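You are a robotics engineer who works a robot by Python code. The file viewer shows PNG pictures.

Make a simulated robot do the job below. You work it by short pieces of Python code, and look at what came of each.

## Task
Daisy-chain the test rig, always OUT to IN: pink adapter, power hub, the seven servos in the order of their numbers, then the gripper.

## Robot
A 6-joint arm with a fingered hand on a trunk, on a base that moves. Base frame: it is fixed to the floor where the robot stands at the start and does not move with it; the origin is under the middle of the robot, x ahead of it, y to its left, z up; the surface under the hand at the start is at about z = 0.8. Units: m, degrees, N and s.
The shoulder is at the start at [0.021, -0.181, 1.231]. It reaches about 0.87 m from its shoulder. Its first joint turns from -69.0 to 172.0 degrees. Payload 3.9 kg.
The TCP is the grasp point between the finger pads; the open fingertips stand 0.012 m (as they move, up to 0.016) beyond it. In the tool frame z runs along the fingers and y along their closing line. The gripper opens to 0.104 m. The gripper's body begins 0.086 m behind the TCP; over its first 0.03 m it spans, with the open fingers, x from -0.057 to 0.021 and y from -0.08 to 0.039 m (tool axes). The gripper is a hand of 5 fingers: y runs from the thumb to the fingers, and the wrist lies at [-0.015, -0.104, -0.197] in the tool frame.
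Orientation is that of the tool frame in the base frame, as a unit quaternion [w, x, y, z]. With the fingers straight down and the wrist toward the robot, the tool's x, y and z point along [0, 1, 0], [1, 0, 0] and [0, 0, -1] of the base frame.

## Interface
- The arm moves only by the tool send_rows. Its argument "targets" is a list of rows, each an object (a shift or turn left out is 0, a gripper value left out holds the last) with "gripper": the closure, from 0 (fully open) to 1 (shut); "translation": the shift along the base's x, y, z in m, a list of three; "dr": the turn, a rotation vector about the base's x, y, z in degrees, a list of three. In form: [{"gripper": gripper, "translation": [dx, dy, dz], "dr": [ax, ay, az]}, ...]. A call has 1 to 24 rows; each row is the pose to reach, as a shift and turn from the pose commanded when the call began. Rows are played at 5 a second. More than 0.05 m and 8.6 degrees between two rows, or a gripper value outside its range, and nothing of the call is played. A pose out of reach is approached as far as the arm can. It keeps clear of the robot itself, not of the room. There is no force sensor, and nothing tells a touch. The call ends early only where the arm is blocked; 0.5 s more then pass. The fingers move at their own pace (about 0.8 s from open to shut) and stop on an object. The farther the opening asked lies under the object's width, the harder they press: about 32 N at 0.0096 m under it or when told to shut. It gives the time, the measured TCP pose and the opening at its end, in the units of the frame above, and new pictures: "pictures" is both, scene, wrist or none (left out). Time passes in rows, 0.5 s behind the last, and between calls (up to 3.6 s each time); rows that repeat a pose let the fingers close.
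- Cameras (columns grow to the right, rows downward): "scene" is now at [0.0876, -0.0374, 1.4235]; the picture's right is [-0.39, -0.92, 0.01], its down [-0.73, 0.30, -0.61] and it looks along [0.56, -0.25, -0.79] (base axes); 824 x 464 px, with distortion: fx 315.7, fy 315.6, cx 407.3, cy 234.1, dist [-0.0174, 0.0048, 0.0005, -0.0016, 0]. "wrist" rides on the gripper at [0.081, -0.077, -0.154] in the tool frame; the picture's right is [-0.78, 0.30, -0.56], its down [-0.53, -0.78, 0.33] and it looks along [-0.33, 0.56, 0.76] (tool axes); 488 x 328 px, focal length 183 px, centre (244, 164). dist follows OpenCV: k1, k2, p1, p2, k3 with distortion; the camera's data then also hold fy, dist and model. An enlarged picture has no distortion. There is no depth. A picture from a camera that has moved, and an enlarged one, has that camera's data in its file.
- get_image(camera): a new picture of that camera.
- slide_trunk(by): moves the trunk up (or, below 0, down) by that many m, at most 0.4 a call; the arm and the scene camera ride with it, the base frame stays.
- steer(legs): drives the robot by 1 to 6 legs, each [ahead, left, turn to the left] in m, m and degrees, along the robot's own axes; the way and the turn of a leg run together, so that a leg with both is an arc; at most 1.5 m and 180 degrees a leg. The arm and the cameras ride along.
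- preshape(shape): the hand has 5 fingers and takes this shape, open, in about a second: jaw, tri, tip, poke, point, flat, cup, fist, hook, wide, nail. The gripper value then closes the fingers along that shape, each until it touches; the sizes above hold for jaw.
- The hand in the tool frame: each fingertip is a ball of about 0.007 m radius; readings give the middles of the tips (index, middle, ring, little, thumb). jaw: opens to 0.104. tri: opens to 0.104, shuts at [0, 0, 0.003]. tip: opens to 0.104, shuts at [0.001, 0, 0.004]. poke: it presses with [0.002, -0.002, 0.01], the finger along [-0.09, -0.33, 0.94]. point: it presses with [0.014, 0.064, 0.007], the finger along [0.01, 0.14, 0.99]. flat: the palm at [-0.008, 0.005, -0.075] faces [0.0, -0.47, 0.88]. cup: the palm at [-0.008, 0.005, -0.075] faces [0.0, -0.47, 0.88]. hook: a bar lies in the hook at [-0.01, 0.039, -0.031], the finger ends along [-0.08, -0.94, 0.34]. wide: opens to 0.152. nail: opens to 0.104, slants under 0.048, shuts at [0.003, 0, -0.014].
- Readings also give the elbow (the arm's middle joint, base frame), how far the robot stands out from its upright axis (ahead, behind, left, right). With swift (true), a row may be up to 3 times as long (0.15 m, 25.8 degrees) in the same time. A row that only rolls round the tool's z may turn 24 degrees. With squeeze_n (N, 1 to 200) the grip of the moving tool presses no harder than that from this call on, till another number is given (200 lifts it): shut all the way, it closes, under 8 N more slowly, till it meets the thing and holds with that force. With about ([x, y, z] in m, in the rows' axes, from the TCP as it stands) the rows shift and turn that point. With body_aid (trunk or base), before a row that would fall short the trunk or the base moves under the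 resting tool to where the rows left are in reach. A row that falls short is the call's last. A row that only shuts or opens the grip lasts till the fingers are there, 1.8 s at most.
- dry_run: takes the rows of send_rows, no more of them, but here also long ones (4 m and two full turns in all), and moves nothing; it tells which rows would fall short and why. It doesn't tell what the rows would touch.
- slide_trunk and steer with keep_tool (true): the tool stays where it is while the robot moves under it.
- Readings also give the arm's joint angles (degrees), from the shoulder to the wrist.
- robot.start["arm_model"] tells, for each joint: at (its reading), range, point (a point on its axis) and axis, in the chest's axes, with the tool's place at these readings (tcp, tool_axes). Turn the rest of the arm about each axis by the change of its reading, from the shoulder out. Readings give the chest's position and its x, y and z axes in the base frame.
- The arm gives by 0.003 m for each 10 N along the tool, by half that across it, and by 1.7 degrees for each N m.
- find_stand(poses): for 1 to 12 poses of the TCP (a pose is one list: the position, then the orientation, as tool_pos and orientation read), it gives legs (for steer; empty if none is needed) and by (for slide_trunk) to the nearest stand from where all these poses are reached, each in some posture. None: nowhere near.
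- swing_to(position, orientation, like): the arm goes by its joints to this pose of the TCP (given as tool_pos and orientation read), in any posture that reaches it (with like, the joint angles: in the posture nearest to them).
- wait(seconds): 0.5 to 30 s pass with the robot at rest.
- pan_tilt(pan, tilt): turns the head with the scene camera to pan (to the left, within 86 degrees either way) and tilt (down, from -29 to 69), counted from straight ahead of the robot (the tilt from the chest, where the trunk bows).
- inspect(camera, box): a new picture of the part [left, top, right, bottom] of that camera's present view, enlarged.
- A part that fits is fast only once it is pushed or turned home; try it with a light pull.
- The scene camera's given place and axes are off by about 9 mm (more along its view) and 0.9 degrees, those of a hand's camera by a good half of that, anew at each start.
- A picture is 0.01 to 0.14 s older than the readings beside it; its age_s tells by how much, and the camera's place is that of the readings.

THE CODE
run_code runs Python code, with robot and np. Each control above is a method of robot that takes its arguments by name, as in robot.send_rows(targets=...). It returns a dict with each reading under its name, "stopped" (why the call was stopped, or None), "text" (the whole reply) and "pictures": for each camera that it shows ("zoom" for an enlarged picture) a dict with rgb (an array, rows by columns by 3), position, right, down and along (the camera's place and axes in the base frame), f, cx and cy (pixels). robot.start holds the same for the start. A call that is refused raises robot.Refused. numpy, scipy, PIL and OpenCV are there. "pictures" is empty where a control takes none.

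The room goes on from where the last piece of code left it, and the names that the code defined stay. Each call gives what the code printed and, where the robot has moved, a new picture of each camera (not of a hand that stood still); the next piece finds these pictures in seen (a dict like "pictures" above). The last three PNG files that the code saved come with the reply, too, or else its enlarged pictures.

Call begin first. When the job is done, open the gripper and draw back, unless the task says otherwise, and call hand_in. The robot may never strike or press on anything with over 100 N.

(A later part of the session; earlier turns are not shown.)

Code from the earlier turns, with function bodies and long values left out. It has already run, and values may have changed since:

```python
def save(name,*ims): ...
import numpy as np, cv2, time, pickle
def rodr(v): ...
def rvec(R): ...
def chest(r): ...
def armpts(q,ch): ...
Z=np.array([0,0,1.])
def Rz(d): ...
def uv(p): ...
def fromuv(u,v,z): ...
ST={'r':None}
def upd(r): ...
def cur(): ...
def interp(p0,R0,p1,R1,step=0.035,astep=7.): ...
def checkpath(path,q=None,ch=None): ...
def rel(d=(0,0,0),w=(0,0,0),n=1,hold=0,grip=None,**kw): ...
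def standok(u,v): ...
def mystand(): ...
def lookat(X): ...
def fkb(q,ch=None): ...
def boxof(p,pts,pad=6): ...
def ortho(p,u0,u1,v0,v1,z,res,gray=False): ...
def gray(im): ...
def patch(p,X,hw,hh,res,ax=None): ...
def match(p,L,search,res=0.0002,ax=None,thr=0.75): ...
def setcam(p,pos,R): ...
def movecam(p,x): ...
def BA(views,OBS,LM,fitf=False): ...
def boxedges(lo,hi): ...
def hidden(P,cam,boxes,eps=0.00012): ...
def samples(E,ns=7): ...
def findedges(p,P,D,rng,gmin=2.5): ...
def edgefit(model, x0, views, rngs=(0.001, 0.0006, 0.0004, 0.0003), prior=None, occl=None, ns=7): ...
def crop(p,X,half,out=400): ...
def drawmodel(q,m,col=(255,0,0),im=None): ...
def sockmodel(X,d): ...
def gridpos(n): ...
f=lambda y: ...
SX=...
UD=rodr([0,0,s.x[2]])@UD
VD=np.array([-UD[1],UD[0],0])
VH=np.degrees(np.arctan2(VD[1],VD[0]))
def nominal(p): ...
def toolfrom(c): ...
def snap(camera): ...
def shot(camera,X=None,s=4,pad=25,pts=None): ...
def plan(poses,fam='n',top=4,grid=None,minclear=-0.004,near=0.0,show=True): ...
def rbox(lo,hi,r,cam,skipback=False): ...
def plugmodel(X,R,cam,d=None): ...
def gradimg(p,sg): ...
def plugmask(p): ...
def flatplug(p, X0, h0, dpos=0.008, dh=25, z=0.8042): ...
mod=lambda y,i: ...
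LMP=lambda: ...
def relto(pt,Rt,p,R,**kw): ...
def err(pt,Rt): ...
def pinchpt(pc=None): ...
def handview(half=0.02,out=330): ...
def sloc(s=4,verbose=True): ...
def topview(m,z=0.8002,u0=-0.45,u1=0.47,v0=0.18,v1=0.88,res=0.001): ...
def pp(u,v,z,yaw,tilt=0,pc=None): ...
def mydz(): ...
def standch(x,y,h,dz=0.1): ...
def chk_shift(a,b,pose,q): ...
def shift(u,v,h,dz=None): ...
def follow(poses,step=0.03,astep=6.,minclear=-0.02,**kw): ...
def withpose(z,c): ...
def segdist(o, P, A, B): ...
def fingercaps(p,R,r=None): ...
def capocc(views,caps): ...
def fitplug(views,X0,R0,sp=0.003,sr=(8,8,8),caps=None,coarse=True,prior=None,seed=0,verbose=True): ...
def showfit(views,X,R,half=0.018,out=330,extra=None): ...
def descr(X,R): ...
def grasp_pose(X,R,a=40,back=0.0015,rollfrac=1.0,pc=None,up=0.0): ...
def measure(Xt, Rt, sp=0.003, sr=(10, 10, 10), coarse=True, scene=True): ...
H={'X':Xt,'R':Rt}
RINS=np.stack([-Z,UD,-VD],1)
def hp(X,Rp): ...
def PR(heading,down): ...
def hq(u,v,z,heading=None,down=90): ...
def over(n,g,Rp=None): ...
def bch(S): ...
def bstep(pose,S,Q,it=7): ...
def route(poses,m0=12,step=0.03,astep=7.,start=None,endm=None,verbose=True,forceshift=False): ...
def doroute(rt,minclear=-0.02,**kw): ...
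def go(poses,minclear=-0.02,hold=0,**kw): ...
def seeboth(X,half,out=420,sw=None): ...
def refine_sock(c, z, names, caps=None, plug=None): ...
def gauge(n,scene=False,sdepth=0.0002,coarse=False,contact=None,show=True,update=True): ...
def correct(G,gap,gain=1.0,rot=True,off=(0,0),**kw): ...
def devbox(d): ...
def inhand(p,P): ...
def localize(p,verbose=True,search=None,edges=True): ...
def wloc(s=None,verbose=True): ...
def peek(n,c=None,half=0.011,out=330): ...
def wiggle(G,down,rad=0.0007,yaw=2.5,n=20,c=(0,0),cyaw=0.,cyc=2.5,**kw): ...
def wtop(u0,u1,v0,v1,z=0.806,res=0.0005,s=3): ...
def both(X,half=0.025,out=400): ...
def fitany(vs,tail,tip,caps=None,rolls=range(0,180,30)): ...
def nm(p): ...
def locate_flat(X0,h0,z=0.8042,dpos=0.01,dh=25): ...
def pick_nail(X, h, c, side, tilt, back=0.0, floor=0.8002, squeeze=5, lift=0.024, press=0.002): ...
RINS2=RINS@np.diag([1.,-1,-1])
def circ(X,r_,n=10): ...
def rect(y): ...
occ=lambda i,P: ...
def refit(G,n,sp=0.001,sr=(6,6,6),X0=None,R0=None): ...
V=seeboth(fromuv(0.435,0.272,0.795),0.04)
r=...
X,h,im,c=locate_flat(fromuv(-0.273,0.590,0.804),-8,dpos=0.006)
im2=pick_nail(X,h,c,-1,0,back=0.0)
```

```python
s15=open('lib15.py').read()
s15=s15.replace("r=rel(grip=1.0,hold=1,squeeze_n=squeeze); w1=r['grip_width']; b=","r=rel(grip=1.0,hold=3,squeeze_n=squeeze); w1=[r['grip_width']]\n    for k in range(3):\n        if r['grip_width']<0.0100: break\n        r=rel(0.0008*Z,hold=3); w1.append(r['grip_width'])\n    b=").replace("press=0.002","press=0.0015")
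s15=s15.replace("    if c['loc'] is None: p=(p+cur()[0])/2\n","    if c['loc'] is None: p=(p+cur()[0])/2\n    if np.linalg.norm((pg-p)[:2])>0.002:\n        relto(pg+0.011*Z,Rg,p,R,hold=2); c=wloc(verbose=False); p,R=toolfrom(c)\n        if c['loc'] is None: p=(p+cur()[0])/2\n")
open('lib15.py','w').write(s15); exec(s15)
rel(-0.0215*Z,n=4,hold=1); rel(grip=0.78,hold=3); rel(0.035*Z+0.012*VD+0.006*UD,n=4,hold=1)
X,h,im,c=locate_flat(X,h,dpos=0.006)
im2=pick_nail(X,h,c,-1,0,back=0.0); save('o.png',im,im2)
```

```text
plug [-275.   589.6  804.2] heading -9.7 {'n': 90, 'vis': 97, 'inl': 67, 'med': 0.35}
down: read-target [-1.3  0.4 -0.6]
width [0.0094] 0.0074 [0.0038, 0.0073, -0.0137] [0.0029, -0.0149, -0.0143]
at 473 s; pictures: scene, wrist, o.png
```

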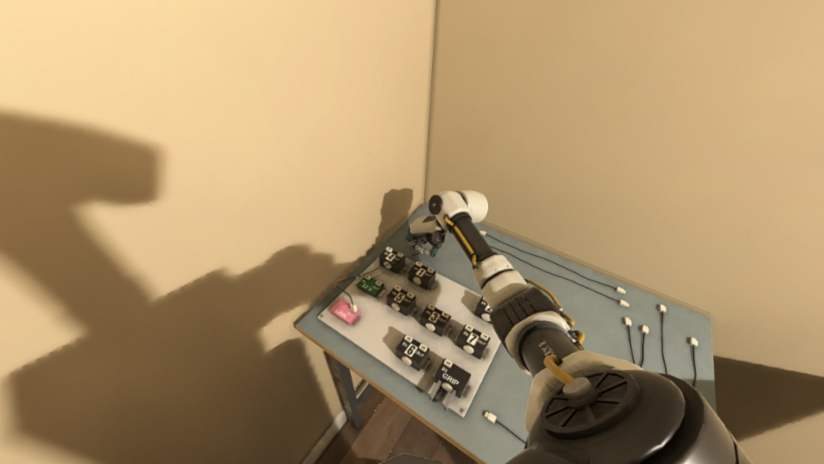

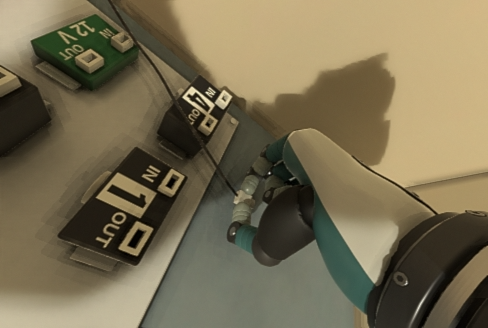

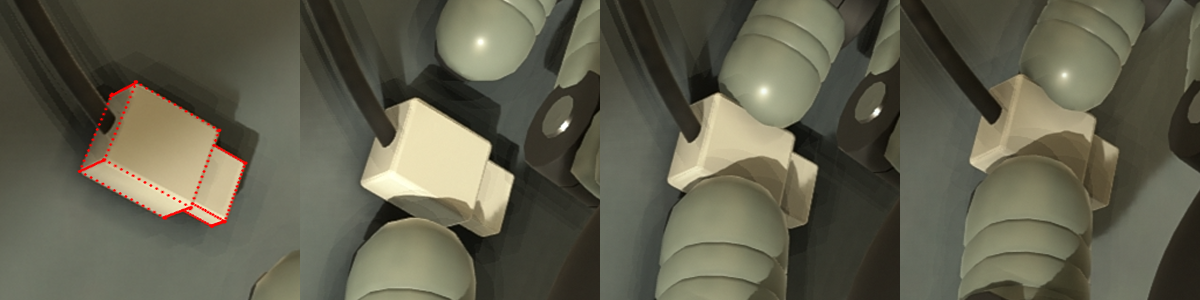

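```python
r=go([pp(-0.26,0.56,0.93,169,0),pp(-0.225,0.43,0.96,169,0),pp(-0.222,0.33,0.90,169,0),pp(-0.224,0.312,0.84,169,0)],tail=[pp(-0.224,0.31,0.8155,169,0),pp(-0.224,0.31,0.8155,169,64)],m0=14,hold=2,minclear=-0.03); print(r['grip_width'])
lookat(fromuv(-0.22,0.35,0.82))
s=shot('scene',pts=[fromuv(-0.42,0.18,0.8),fromuv(-0.15,0.5,0.8),fromuv(-0.42,0.5,0.95),fromuv(-0.15,0.18,0.8)],s=3.5,pad=4)
save('o.png',s['rgb'])
```

```text
route [('move', 0, 16, 14), ('shift', (0.2, -0.16, 80.0, 0.01)), ('move', 16, 16, 40)] end q [-5, 18, 0, 88, -52, -50, 10] (-0.02, 'thumb-rig')
stand (0.196, -0.16, 80.2) 0.012 tool moved mm [ 0.8  3.2 -1.7] J [-13.5, 59.8, 0.0, 103.3, 46.8, -45.8, 17.4]
0.007
at 483 s; pictures: scene, wrist, o.png
```

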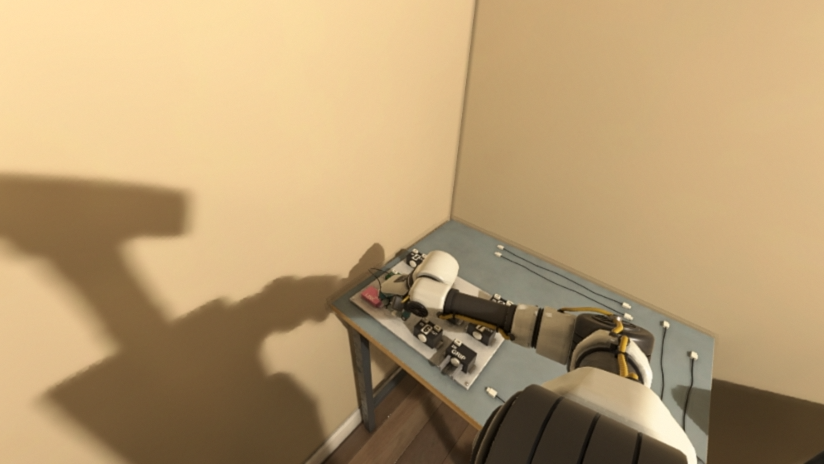

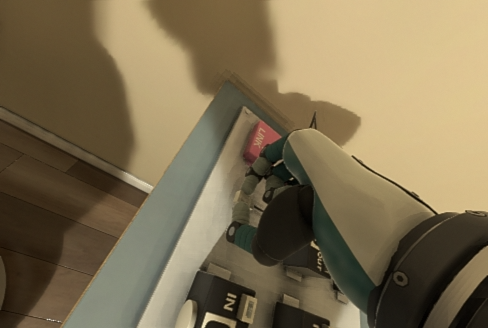

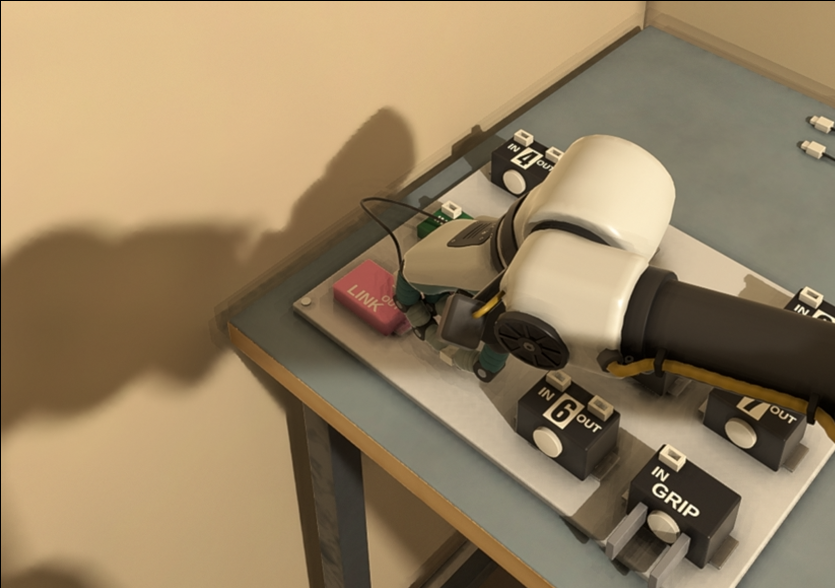

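```python
follow([pp(-0.224,0.31,0.8175,169,0)],step=0.008,minclear=-0.05,hold=1); rel(grip=0.76,hold=3); rel(0.035*Z,n=4)
follow([pp(-0.224,0.322,0.865,169,25)],minclear=-0.05,hold=1)
X,h,im,c=locate_flat(fromuv(-0.224,0.31,0.812),-11,z=0.812,dpos=0.008); print(c['loc'])
z=shot('wrist',X,s=2.5,pad=5); save('o.png',im,z['rgb'])
```

```text
plug [-221.7  309.9  812. ] heading -9.2 {'n': 76, 'vis': 94, 'inl': 68, 'med': 0.22}
{'n': 29, 'ne': 240, 'med': 0.11, 'd': array([-0.9,  0.3,  0.2]), 'rot': 0.21}
at 488 s; pictures: scene, wrist, o.png
```

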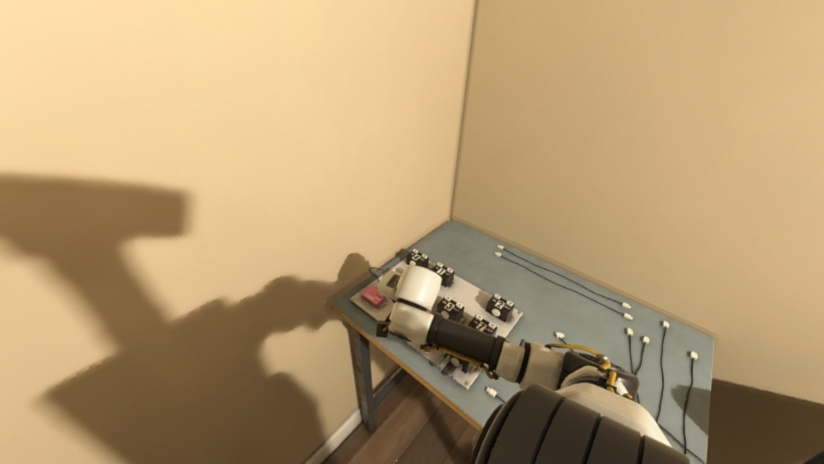

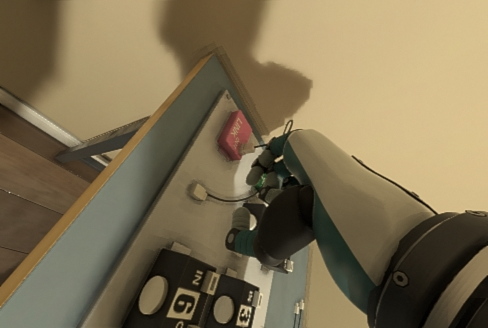

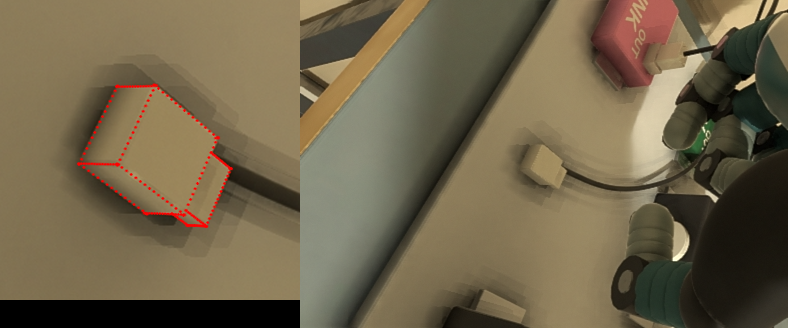

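```python
s15=open('lib15.py').read().replace("follow([(pg+0.014*Z+0.5*off,Rg)],hold=1,minclear=-0.03)","follow([(pg+0.035*Z,Rg),(pg+0.014*Z+0.5*off,Rg)] if abs(np.degrees(np.linalg.norm(rvec(Rg@R.T))))>20 else [(pg+0.014*Z+0.5*off,Rg)],hold=2,minclear=-0.06)")
open('lib15.py','w').write(s15); exec(s15)
pg,Rg=pp(*(uv(X)+[0,0,0.0035]),h+180,64); print(checkpath(interp(*cur(),pg+0.035*Z,Rg)+[(pg,Rg)]))
im2=pick_nail(X,h,c,-1,64,back=0.003,floor=0.808); 
save('o.png',im2)
```

```text
{'ok': True, 'n': 7, 'q': array([ -7.,  19.,   0.,  90., -51., -49.,  10.]), 'margin': np.float64(34.3), 'clear': (-0.01, 'thumb-rig'), 'jump': np.float64(10.1)}
down: read-target [-0.9  0.4 -0.7]
width [0.0107, 0.0075] 0.0069 [0.0038, 0.0071, -0.013] [0.002, -0.0161, -0.0148]
at 496 s; pictures: scene, wrist, o.png
```

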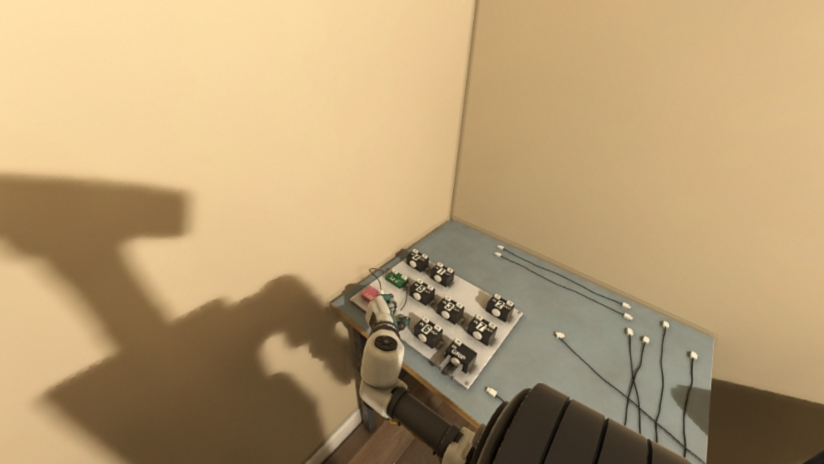

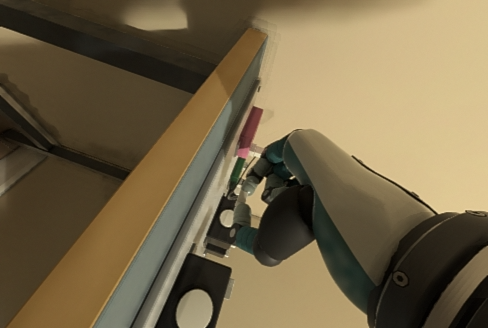

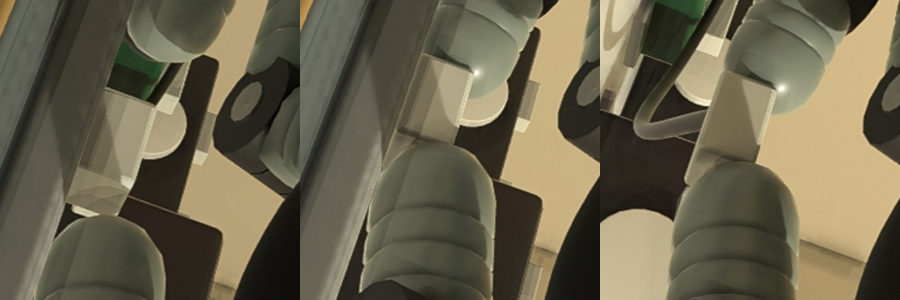

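```python
def hq2(u,v,z,down=90,heading=None): return hq(u,v,z,VH if heading is None else heading,down)
r=go([hq2(-0.222,0.32,0.90,10),hq2(-0.23,0.40,0.95,70),hq2(-0.27,0.45,0.94),hq2(-0.335,0.44,0.915),over('hubI',0.05,RINS2)],tail=[over('hubI',-0.006,RINS2)],endm=30,m0=15,hold=1,minclear=-0.03); print(r['grip_width'],mystand(),mydz())
lookat(SX['hubI']+0.08*UD)
s=shot('scene',SX['hubI']+0.03*Z-0.03*VD,s=4.5,pad=4)
save('o.png',handview(0.035,460),s['rgb'])
```

```text
route [('move', 0, 6, 26), ('shift', (0.16, -0.04, 70.0, 0.01)), ('move', 6, 19, 21)] end q [36, 31, 0, 60, 63, -72, -20] (-0.002, 'thumb-rig')
stand (0.163, -0.04, 70.4) 0.012 tool moved mm [-1.5  0.4 -0.8] J [6.4, 2.2, 0.0, 121.1, -18.8, -81.7, -24.4]
0.0057 (0.163, -0.04, 70.4) 0.012178217821782156
at 506 s; pictures: scene, wrist, o.png
```

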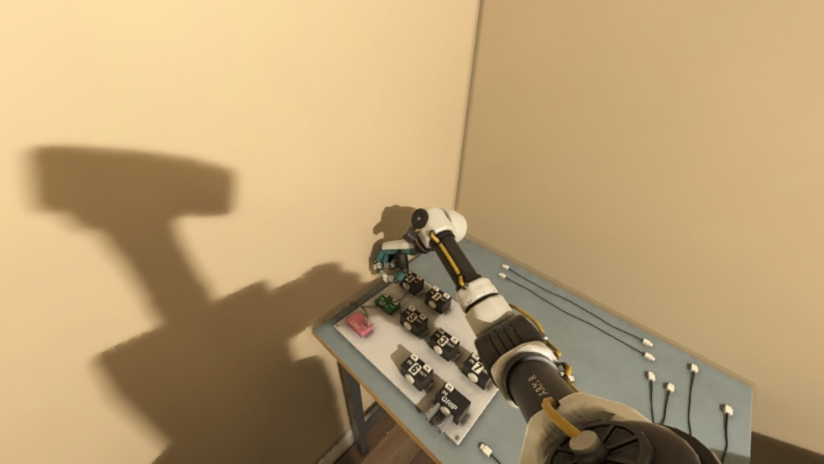

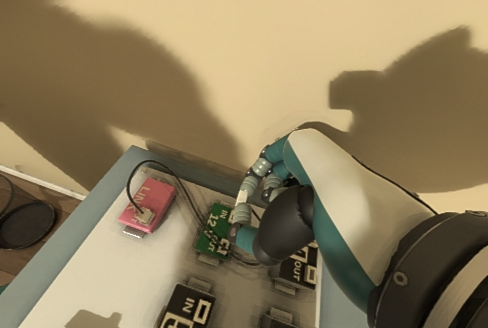

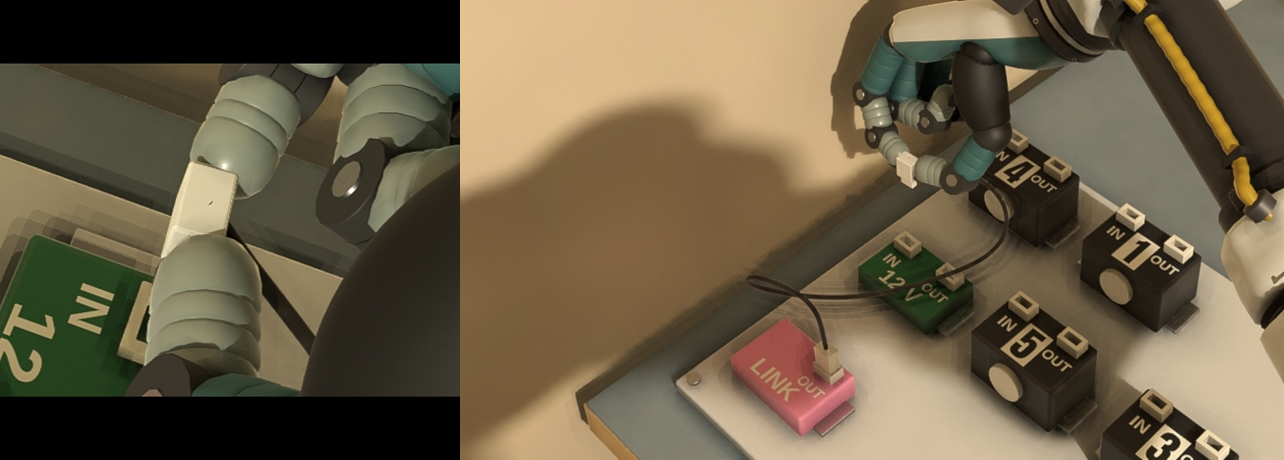

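```python
lib='''
def approach(n,Rins=None,gap0=0.006,scene=True):
    Rins=RINS2 if Rins is None else Rins
    Xt,Rt,vs,X,Rp=measure(H['X'],H['R'],sp=0.0015,sr=(6,7,6),scene=scene); H['X'],H['R']=Xt,Rt; a=showfit(vs,X,Rp,0.016,300)
    c=wloc(verbose=False); p,R=toolfrom(c); pt,Rt_=over(n,gap0,Rins); relto(pt,Rt_,p,R,step=0.01,hold=1)
    G=gauge(n,scene=scene,coarse=True); G['first']=a; return G
def lineup(G,n,tol=0.0003,scene=True):
    correct(G,0.0025); G=gauge(n,scene=scene)
    for k in range(4):
        big_=np.abs(G['w']).max()>1.8
        correct(G,0.0009 if not big_ else 0.0016,rot=big_); G=gauge(n,scene=scene)
        if np.abs(G['e'][:2]).max()<tol and 0.0002<G['e'][2]<0.0014 and np.abs(G['w']).max()<2.2: break
    return G
def sview(G,n,out=300,half=0.016): return crop(G['vs'][-1],SX[n]+0.005*Z,half,out)['rgb']
def pushin(G,n,steps=9,dz=0.0016,scene=True,stop=-0.0059,first=True):
    lag=H.get('lag',0.) if not first else 0.; ims=[]; X0=H['X'].copy()
    for k in range(steps):
        z0=G['p'][2]; e=G['e']; w=np.radians(G['w'])
        if e[2]>-0.0005: d=-e[0]*UD-e[1]*VD if k==0 and first else np.zeros(3)
        else: d=np.clip(0.008*w[0],-0.0006,0.0006)*VD-np.clip(0.006*w[1],-0.0004,0.0004)*UD
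        step=dz+(max(e[2],0) if k==0 and first else 0)
        rel(d-step*Z,n=2,hold=0); G=gauge(n,scene=scene); lag+=step-(z0-G['p'][2]); H['lag']=lag
        slip=np.linalg.norm(H['X']-X0); print('    lag %.1f slip %.1f w %.4f'%(lag*1000,slip*1000,ST['r']['grip_width']))
        ims.append(sview(G,n,220))
        if G['e'][2]<stop: break
        if G['e'][2]>-0.0006 and lag>0.0016: print('BLOCKED at rim'); break
        if np.abs(G['w']).max()>8 or slip>0.003 or lag>0.009 or G['q']<0.45: print('TROUBLE'); break
    G['seq']=np.concatenate(ims[-6:],1); return G
'''
open('lib16.py','w').write(lib); exec(lib)
s13=open('lib13.py').read().replace("G=dict(e=e,","G=dict(q=info['inl']/max(info['vis'],1),e=e,")
s13=s13.replace("'| loc',[v['loc'] and (v['loc']['n'],v['loc']['med']) for v in vs],'sock',np.round(uv(ys)*1000,2),si['inl'],'| plug',info['inl'],'/',info['vis'],info['med'],'slip',np.round(H['R'].T@dX*1000,2),np.round(dR,1),'tool',np.round(uv(p-SX[n])*1000,2))","'| loc',[v['loc'] and v['loc']['n'] for v in vs],'| fit',info['inl'],'/',info['vis'])")
open('lib13.py','w').write(s13); exec(s13)
print(chk_shift(list(mystand())+[mydz()],(0.10,-0.08,68,-0.08),cur(),np.array(ST['r']['joint angles'],float)))
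shift(0.10,-0.08,68,-0.08); lookat(SX['hubI']+0.08*UD)
G=approach('hubI'); print(ST['r']['grip_width']); save('o.png',G['first'],G['im'])
```

```text
(np.float64(34.34952155224862), array([ 32.4545,  50.9413,   0.    ,  86.1869,  79.5738, -80.6302,  -1.7192]), (0.032, 'index-lwall'))
stand (0.096, -0.077, 67.7) -0.079 tool moved mm [0.  0.  1.2] J [31.1, 52.1, 0.0, 88.8, 79.9, -80.2, 0.3]
loc [(21, 0.09), (24, 0.06)]
fit {'n': 124, 'vis': 133, 'inl': 84, 'med': 0.38} shift [ 0.04 -2.56 -1.24] [-2.2 -1.2  1. ] sd [0.08 0.04 0.02 0.35 0.   0.24]
in tool mm [ 5.81 -2.56 -9.6 ] a -27.2 yaw 1.0 roll 2.2 w 0.0057
hubI nose mm [-1.08  0.39  6.24] rot [0.3 0.4 0.5] | loc [17, 21] | fit 82 / 135
0.0057
at 513 s; pictures: scene, wrist, o.png
```

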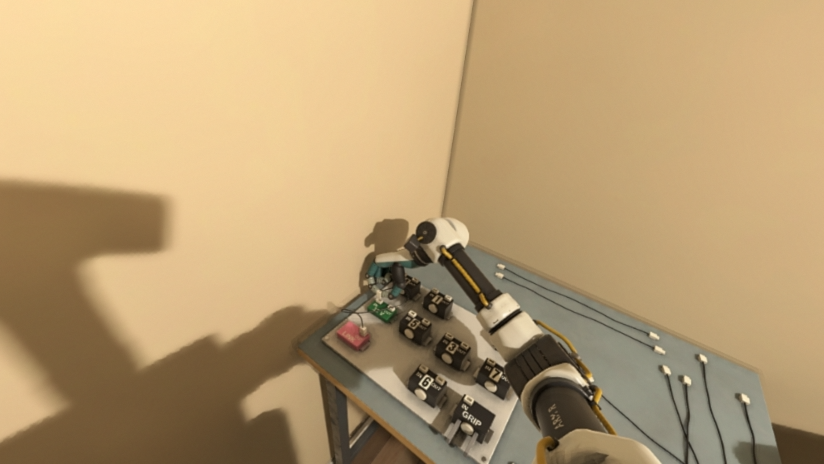

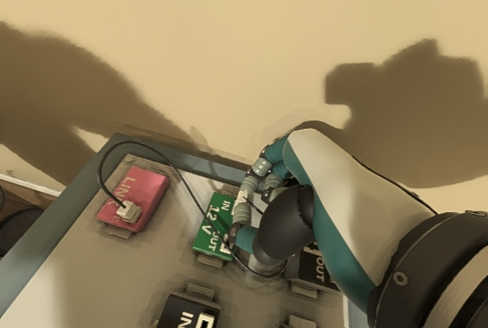

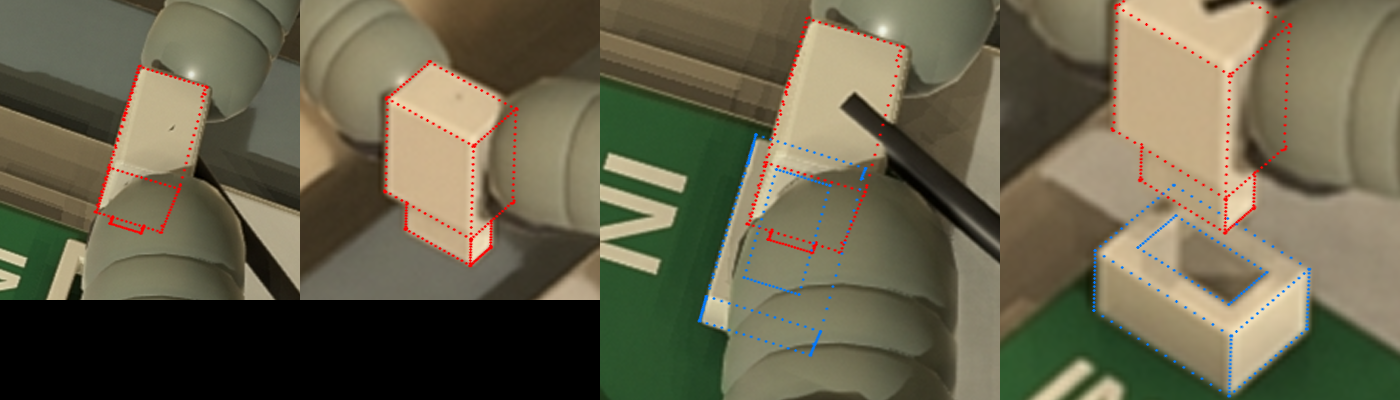

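```python
G=lineup(G,'hubI'); a=sview(G,'hubI',220)
G=pushin(G,'hubI'); save('o.png',a,G['seq'])
```

```text
hubI nose mm [0.22 0.49 2.41] rot [-0.2 -0.3 -0.1] | loc [15, 21] | fit 83 / 133
hubI nose mm [0.44 0.11 1.11] rot [-0.2 -0.3 -0.2] | loc [15, 21] | fit 86 / 133
hubI nose mm [ 0.25 -0.41  0.47] rot [-0.2 -0.6 -0.2] | loc [14, 21] | fit 64 / 132
hubI nose mm [-0.14 -0.45  0.69] rot [-1.1 -2.6  3.3] | loc [16, 21] | fit 87 / 125
hubI nose mm [-0.22 -0.52  0.31] rot [-2.1 -0.  -3.4] | loc [12, 23] | fit 92 / 134
hubI nose mm [-0.36 -0.17  0.03] rot [-2.8 -0.3 -3.1] | loc [12, 23] | fit 95 / 135
    lag 1.6 slip 0.1 w 0.0030
hubI nose mm [-1.09  1.32 -1.82] rot [ 0.1  0.9 -3.9] | loc [13, 23] | fit 82 / 117
    lag 1.7 slip 0.7 w 0.0031
hubI nose mm [-1.16  1.3  -1.99] rot [ 0.5  1.  -4.1] | loc [13, 23] | fit 79 / 116
    lag 3.1 slip 0.8 w 0.0031
hubI nose mm [-1.12  1.18 -2.25] rot [-0.   0.7 -4.1] | loc [12, 23] | fit 77 / 115
    lag 4.4 slip 0.7 w 0.0034
hubI nose mm [-1.19  1.2  -2.25] rot [-0.4  1.  -4.1] | loc [12, 23] | fit 82 / 116
    lag 5.8 slip 0.7 w 0.0034
hubI nose mm [-1.38  1.49 -2.79] rot [ 0.3  2.  -4.5] | loc [10, 22] | fit 76 / 113
    lag 6.7 slip 0.8 w 0.0034
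hubI nose mm [-1.79  2.07 -3.43] rot [ 1.1  2.7 -4.4] | loc [10, 22] | fit 75 / 111
    lag 7.8 slip 1.1 w 0.0034
hubI nose mm [-1.97  2.31 -3.66] rot [ 1.2  2.9 -4.6] | loc [10, 22] | fit 68 / 107
    lag 9.1 slip 1.2 w 0.0034
TROUBLE
at 521 s; pictures: scene, wrist, o.png
```

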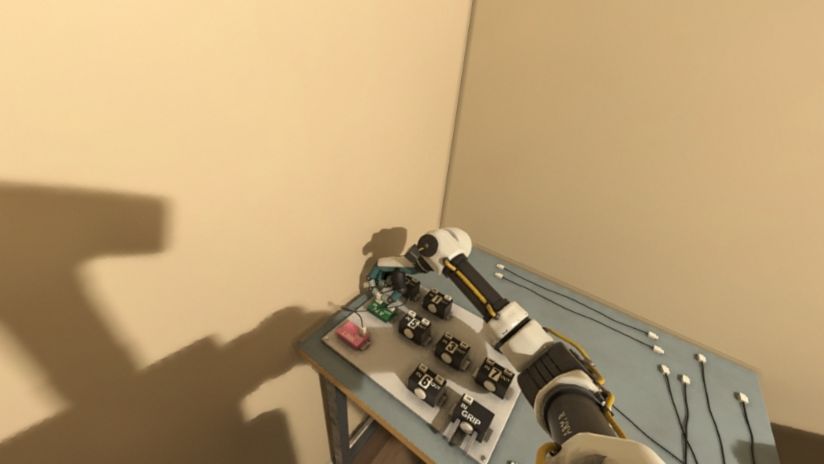

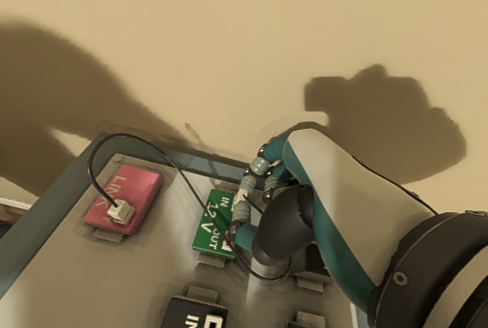

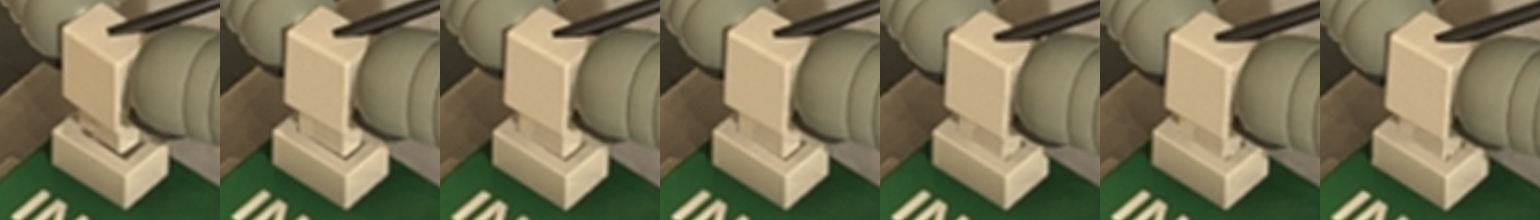

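```python
rel(0.004*Z,n=2,hold=0); print(ST['r']['grip_width'],ST['r']['fingertips'])
vs,cr,cw=both(SX['hubI']+0.008*Z,0.018,420); save('o.png',cr[0]['rgb'],cr[1]['rgb'],crop(vs[1],SX['hubI']+0.015*Z+0.015*UD+0.015*VD,0.055,420)['rgb'])
```

```text
0.0032 [[0.0049, 0.0077, -0.0122], [-0.0087, -0.003, -0.0571], [-0.0245, -0.005, -0.0636], [-0.0354, -0.0069, -0.0696], [0.0032, -0.0139, -0.0142]]
loc [(10, 0.11), (22, 0.07)]
at 522 s; pictures: scene, wrist, o.png
```

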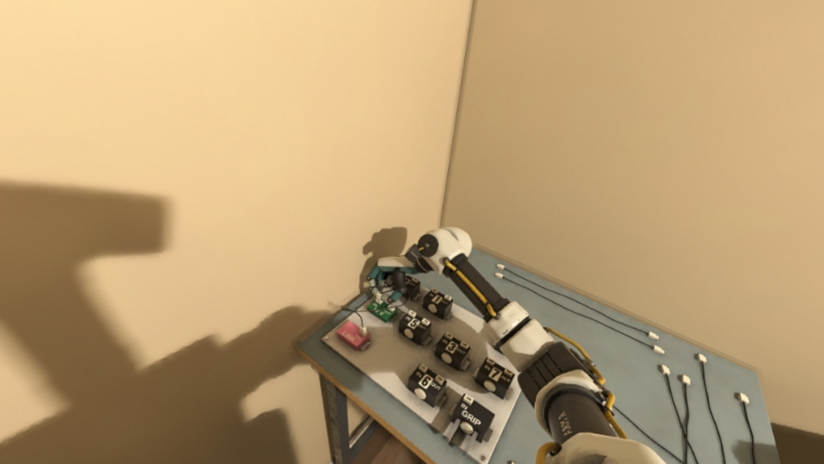

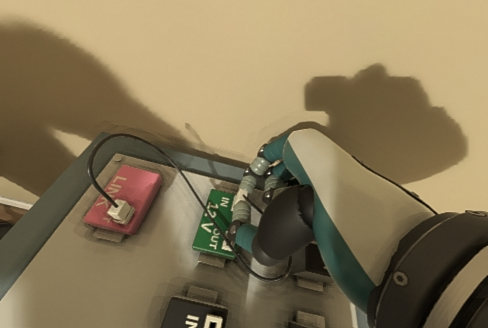

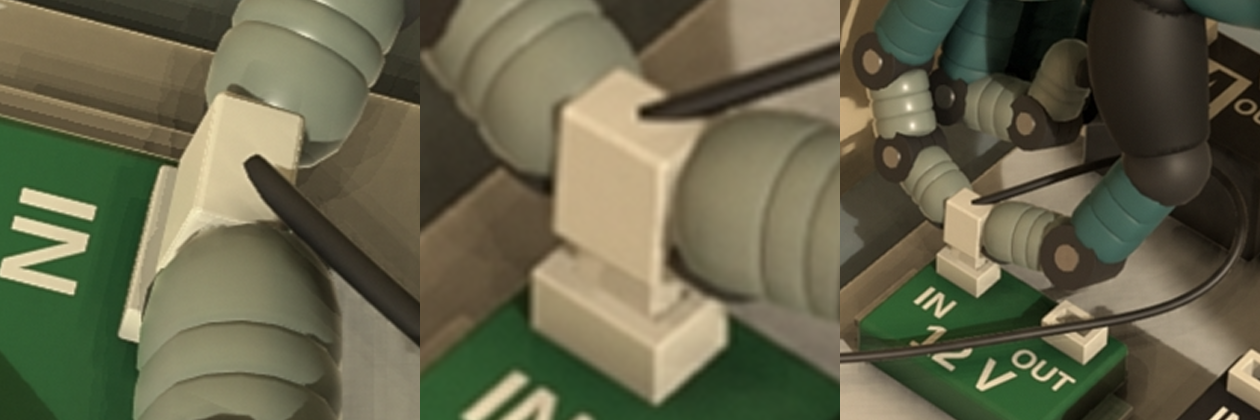

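```python
p,R=toolfrom(cw); X0=SX['hubI']+0.0115*Z+0.002*VD; R0=rodr(-UD*np.radians(10))@RINS2
X,Rp,info=fitplug(vs,X0,R0,sp=0.001,sr=(5,5,5),caps=fingercaps(p,R))
print('nose',uv(X+Rp@[0.013,0,0]-SX['hubI'])*1000,'rot',uv(np.degrees(rvec(Rp@RINS2.T))),'in tool',R.T@(X-p),'tool',uv(p-SX['hubI'])*1000)
f=np.array(ST['r']['fingertips']); print(uv(p+f@R.T))
s=shot('scene',SX['hubI']+0.05*VD+0.02*Z,s=6,pad=4)
save('o.png',showfit(vs,X,Rp,0.016,400),crop(withpose(s,vs[1]),SX['hubI']+0.05*VD+0.02*Z,0.035,400)['rgb'])
```

```text
fit {'n': 120, 'vis': 133, 'inl': 93, 'med': 0.25} shift [ 0.79  0.08 -0.93] [-0.8 -5.5 -0.1] sd [0.11 0.06 0.04 0.29 0.21 0.33]
nose [-0.0622 -0.0768 -2.0765] rot [-4.5283 -0.0545  0.7842] in tool [ 0.0067 -0.0017 -0.01  ] tool [-2.0318  2.8328 -0.9575]
[[-0.3481  0.4337  0.8412]
 [-0.3332  0.4642  0.8753]
 [-0.3296  0.481   0.8742]
 [-0.3265  0.4931  0.8748]
 [-0.3264  0.434   0.8415]]
at 522 s; pictures: o.png
```

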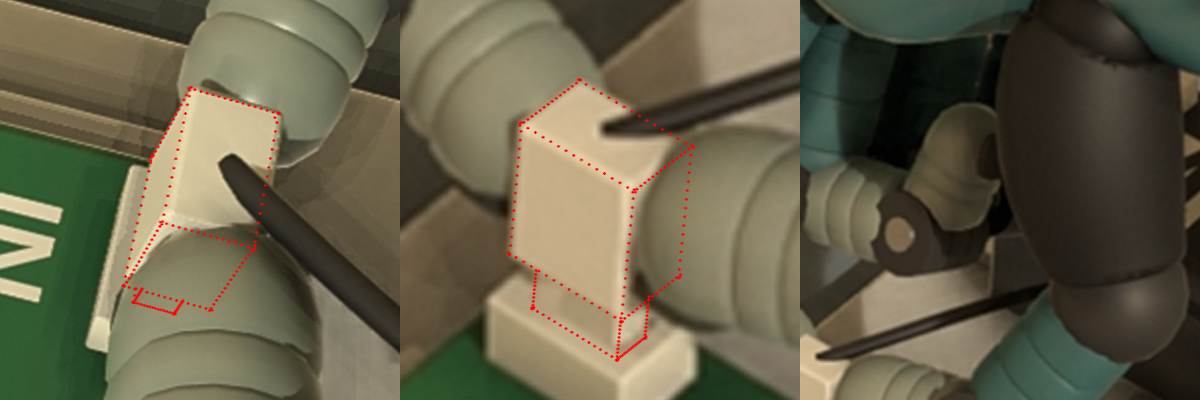

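```python
lib='''
def gauge2(n,inside=None,update=True,sp=0.0008,sr=(3,4,3),quiet=False):
    cw=wloc(verbose=False); p,R=toolfrom(cw); X0=p+R@H['X']; R0=R@H['R']; caps=fingercaps(p,R)
    vs=[withpose(shot('wrist',X0,s=6,pad=5),cw),withpose(shot('scene',X0,s=6,pad=5),sloc(verbose=False))]
    tip0=X0+R0@[0.013,0,0]
    if inside is None: inside=uv(tip0-SX[n])[2]<-0.0012
    best=None
    for seed in range(2):
        def prior(y):
            r=[y[:3]/0.0008,y[3:]/np.radians(4)]
            if inside: r.append(uv(X0+R0@y[:3]+R0@rodr(y[3:])@[0.013,0,0]-SX[n])[:2]/0.00012)
            return np.concatenate(r)
        X,Rp,info=fitplug(vs,X0,R0,sp=sp,sr=sr,caps=caps,coarse=seed==1,prior=prior,verbose=False,seed=seed)
        sc=info['inl']/max(info['vis'],1)-0.3*info['med']
        if best is None or sc>best[0]: best=(sc,X,Rp,info)
    _,X,Rp,info=best; tip=X+Rp@[0.013,0,0]; e=uv(tip-SX[n]); Rt=RINS if Rp[:,2]@VD<0 else RINS2; w=uv(np.degrees(rvec(Rp@Rt.T)))
    G=dict(q=info['inl']/max(info['vis'],1),e=e,w=w,tip=tip,X=X,Rp=Rp,Rt=Rt,p=p,R=R,vs=vs,S=SX[n])
    if not quiet: print(n,'nose',np.round(e*1000,2),'rot',np.round(w,1),'loc',[v['loc'] and v['loc']['n'] for v in vs],'q %.2f w %.4f'%(G['q'],ST['r']['grip_width']))
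    if update: H['X'],H['R']=R.T@(X-p),R.T@Rp
    G['im']=np.concatenate([drawmodel(q,plugmodel(X,Rp,q['position'])) for q in [crop(v,SX[n]+0.008*Z,0.017,330) for v in vs]],1)
    return G
def pushstep(G,n,dz=0.0014,lean=1.5,dither=0.0005):
    w=np.radians(G['w']-[lean,0,0]); d=np.clip(0.011*w[0],-0.001,0.001)*VD-np.clip(0.008*w[1],-0.0005,0.0005)*UD
    rows=[{'translation':(d*min(1,k/2)-dz*min(1,max(0,k-1)/3)*Z+dither*s*VD).tolist()} for k,s in zip(range(1,6),(0,-1,1,-1,0))]
    r=upd(robot.send_rows(targets=rows)); z0=G['p'][2]; G=gauge2(n); H['lag']+=dz-(z0-G['p'][2]); print('     lag %.1f'%(H['lag']*1000)); return G
'''
open('lib17.py','w').write(lib); exec(lib)
H['X'],H['R']=R.T@(X-p),R.T@Rp; H['lag']=0.005
G=gauge2('hubI'); G=pushstep(G,'hubI',dz=0.0); G=pushstep(G,'hubI'); G=pushstep(G,'hubI'); save('o.png',G['im'])
```

```text
hubI nose [-0.15 -0.07 -1.83] rot [-4.4  0.6  0.7] loc [10, 22] q 0.71 w 0.0032
hubI nose [-0.11 -0.1  -1.99] rot [-2.7  0.3  0.7] loc [11, 23] q 0.71 w 0.0032
     lag 5.2
hubI nose [-0.17 -0.09 -2.04] rot [-2.3  0.4  0.8] loc [10, 22] q 0.68 w 0.0033
     lag 6.5
hubI nose [-0.21 -0.11 -2.08] rot [-1.   0.8  0.6] loc [10, 23] q 0.70 w 0.0035
     lag 7.7
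at 525 s; pictures: scene, wrist, o.png
```

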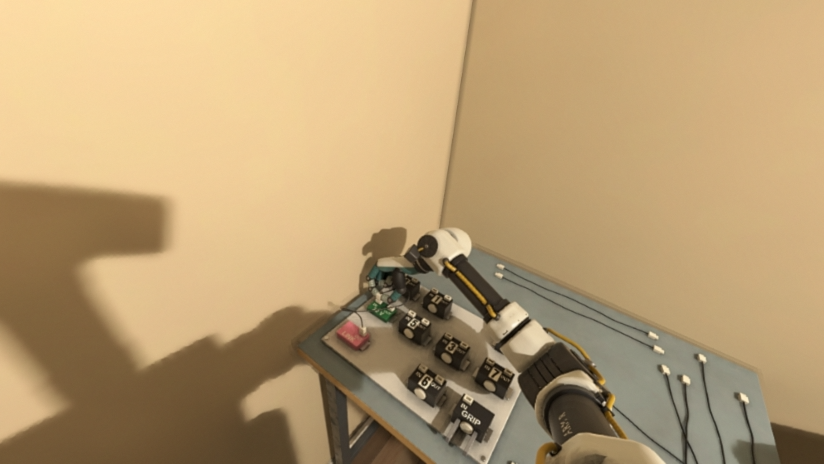

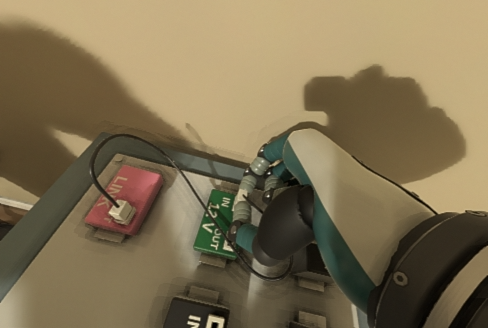

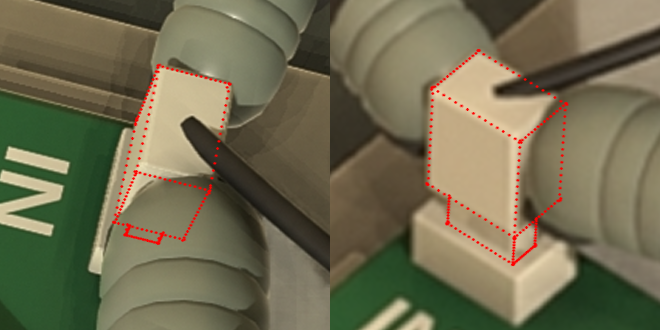

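```python
p0,R0=G['p'],G['R']; print(uv(R0.T)); 
for k in range(3):
    rel(0.0025*Z,n=2,hold=0); G=gauge2('hubI',inside=True); print('   tool',np.round(uv(G['p']-p0)*1000,2),np.round(uv(np.degrees(rvec(G['R']@R0.T))),2),np.round(H['X']*1000,2),ST['r']['fingertips'][3])
P=armpts(np.array(ST['r']['joint angles']),chest(ST['r'])); print(uv(P),ST['r']['joint angles'])
s=shot('scene',SX['hubI']+0.06*VD+0.05*Z,s=4,pad=4); save('o.png',s['rgb'])
```

```text
[[-0.0747 -0.898   0.4336]
 [-0.9945  0.0993  0.0344]
 [-0.0739 -0.4286 -0.9005]]
hubI nose [-0.17 -0.09 -2.29] rot [-0.9  0.2  0.6] loc [10, 23] q 0.67 w 0.0035
   tool [-0.01  0.    0.08] [-0.02 -0.07 -0.01] [ 6.42 -1.61 -9.89] [-0.0354, -0.0069, -0.0696]
hubI nose [-0.62  0.15 -1.72] rot [2.9 2.6 0.6] loc [12, 22] q 0.66 w 0.0030
   tool [-0.07 -0.51  0.58] [-0.4  -0.27 -0.01] [ 6.57 -1.82 -9.85] [-0.0354, -0.0069, -0.0696]
hubI nose [ 0.36 -0.88 -1.79] rot [ 2.6 -0.8 -1.5] loc [12, 22] q 0.58 w 0.0030
   tool [-0.01 -1.46  1.01] [-0.62 -0.38 -0.04] [ 6.4  -1.98 -9.39] [-0.0354, -0.0069, -0.0696]
[[ 0.0836  0.0401  1.1482]
 [ 0.0975  0.1084  1.1481]
 [ 0.0573  0.3754  0.9544]
 [-0.034   0.4187  0.9643]
 [-0.2227  0.5161  0.9983]
 [-0.2585  0.5004  0.9597]] [23.7, 50.1, 0.0, 89.1, 76.4, -69.8, 1.4]
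at 527 s; pictures: scene, wrist, o.png
```

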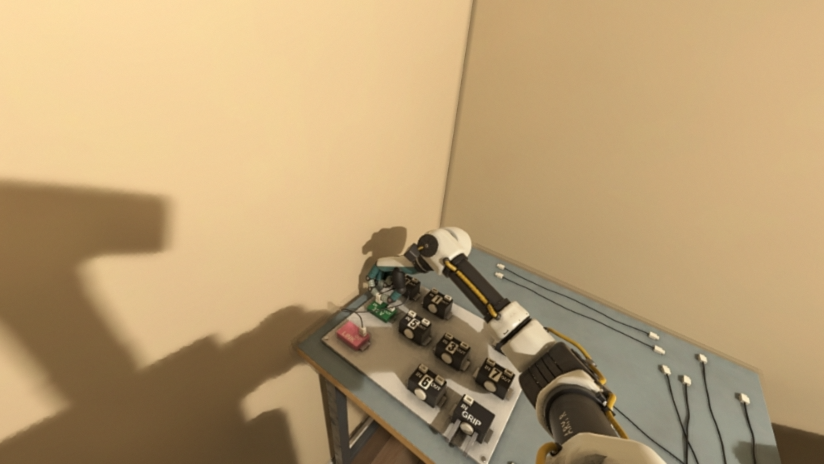

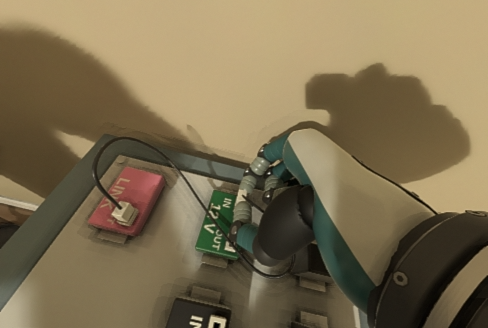

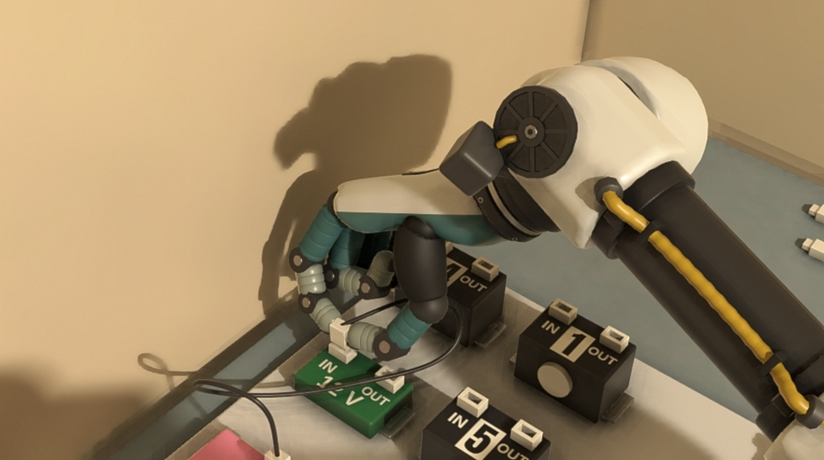

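```python
ab=(G['X']+0.001*Z-G['p']).tolist()
rel(0.0006*VD-0.0008*Z,w=5*UD,n=4,hold=0,about=ab); G=gauge2('hubI',inside=True,sr=(3,6,3))
ab=(G['X']+0.001*Z-G['p']).tolist(); d=np.clip(0.011*np.radians(G['w'][0]-1),-0.001,0.001)
rel(d*VD-0.0005*Z,w=4*UD,n=4,hold=0,about=ab); G=gauge2('hubI',inside=True,sr=(3,6,3)); a=G['im']
H['lag']=0; G=pushstep(G,'hubI'); save('o.png',a,G['im'])
```

```text
hubI nose [-0.15 -0.28 -2.08] rot [ 6.5  0.1 -1.1] loc [12, 22] q 0.62 w 0.0030
hubI nose [-0.67 -0.02 -2.14] rot [6.7 1.4 0. ] loc [13, 22] q 0.66 w 0.0030
hubI nose [-1.05  0.17 -2.49] rot [4.4 1.6 1.6] loc [13, 22] q 0.70 w 0.0030
     lag 1.1
at 530 s; pictures: scene, wrist, o.png
```

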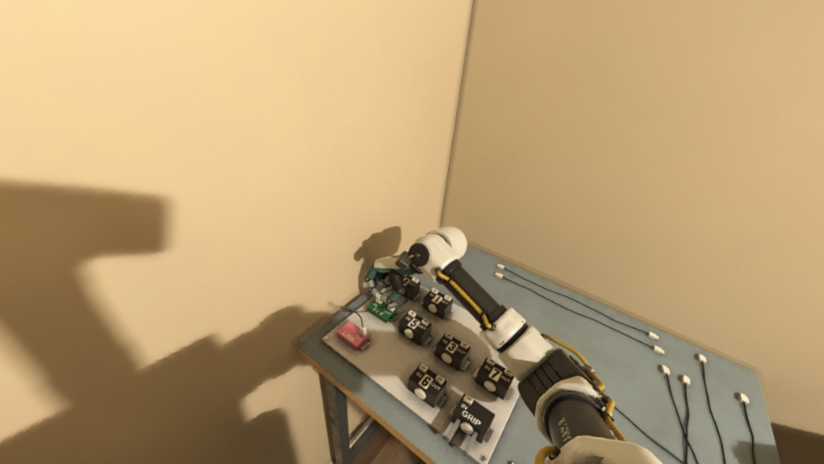

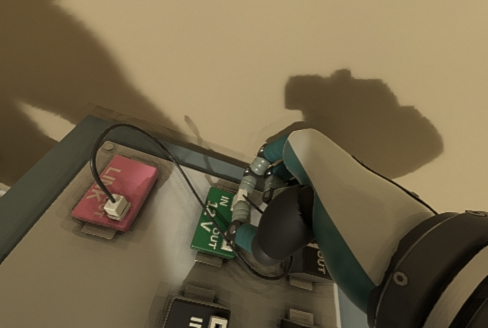

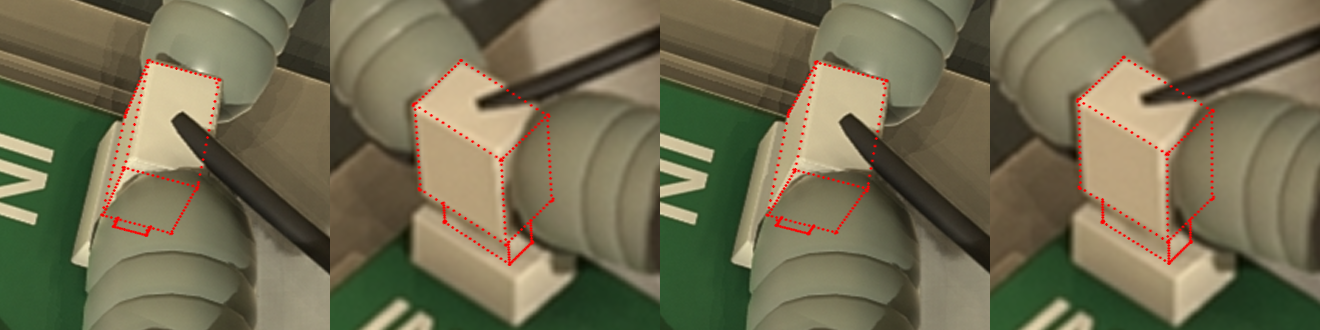

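```python
ims=[]
for k in range(3):
    G=pushstep(G,'hubI',lean=1.5); f=ST['r']['fingertips']; print('     tool z %.2f'%(uv(G['p']-SX['hubI'])[2]*1000),f[0],f[4],np.round(H['X']*1000,1)); ims.append(sview(G,'hubI',300))
    if G['e'][2]<-0.0059: break
save('o.png',*ims)
```

```text
hubI nose [-0.02  0.03 -2.59] rot [ 2.  -1.7  0.9] loc [12, 23] q 0.67 w 0.0036
     lag 2.0
     tool z -1.22 [0.0051, 0.0071, -0.0123] [0.0036, -0.0139, -0.0151] [  6.8  -1.6 -10.1]
hubI nose [-0.1   0.04 -2.88] rot [ 0.5 -0.8  0.7] loc [12, 23] q 0.66 w 0.0036
     lag 2.6
     tool z -2.03 [0.0051, 0.0071, -0.0123] [0.0036, -0.0139, -0.0151] [  7.   -1.5 -10.6]
hubI nose [-0.12  0.05 -2.98] rot [ 0.3 -0.8  0.4] loc [12, 23] q 0.68 w 0.0036
     lag 3.8
     tool z -2.19 [0.0051, 0.0071, -0.0123] [0.0036, -0.0139, -0.0151] [  7.   -1.5 -10.7]
at 534 s; pictures: scene, wrist, o.png
```

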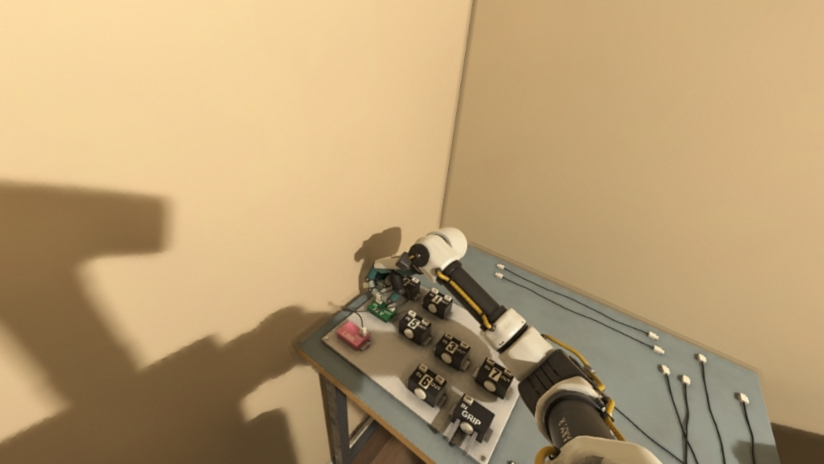

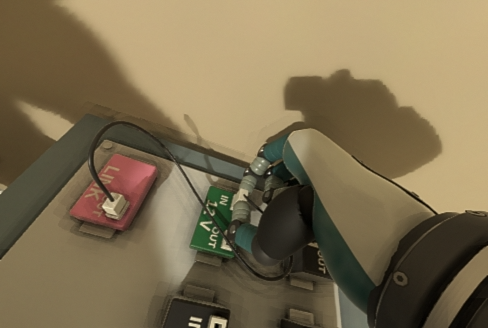

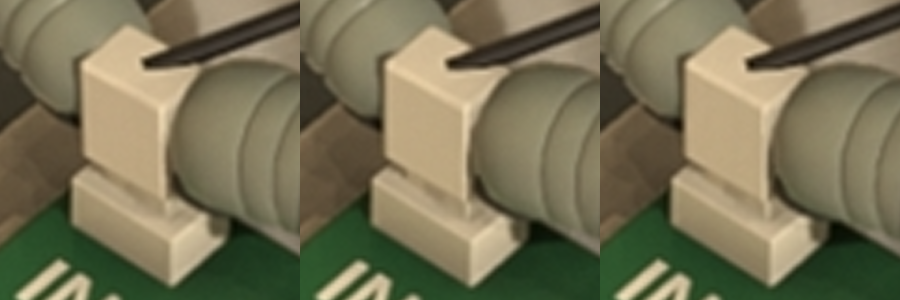

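```python
rel(0.0035*Z,n=2,hold=0); rel(grip=0.80,hold=3); a=crop(withpose(shot('scene',SX['hubI'],s=6,pad=5),G['vs'][1]),SX['hubI']+0.008*Z,0.022,330)['rgb']
rel(0.004*Z-0.003*VD,n=2); rel(0.016*Z-0.002*VD,n=3); r=rel(grip=0.975,hold=4); print(r['grip_width'],r['fingertips'][0],r['fingertips'][4])
vs,cr,cw=both(SX['hubI']+0.012*Z,0.024,330); save('o.png',a,cr[0]['rgb'],cr[1]['rgb'])
p,R=toolfrom(cw); f=np.array(r['fingertips']); print(uv(p+R@((f[0]+f[4])/2+[0,0,0.0075])-SX['hubI'])*1000)
```

```text
0.0027 [0.0038, 0.0089, -0.0131] [0.003, -0.0102, -0.0154]
loc [(13, 0.09), (23, 0.07)]
[-2.1825 -2.646  23.1888]
at 540 s; pictures: scene, wrist, o.png
```

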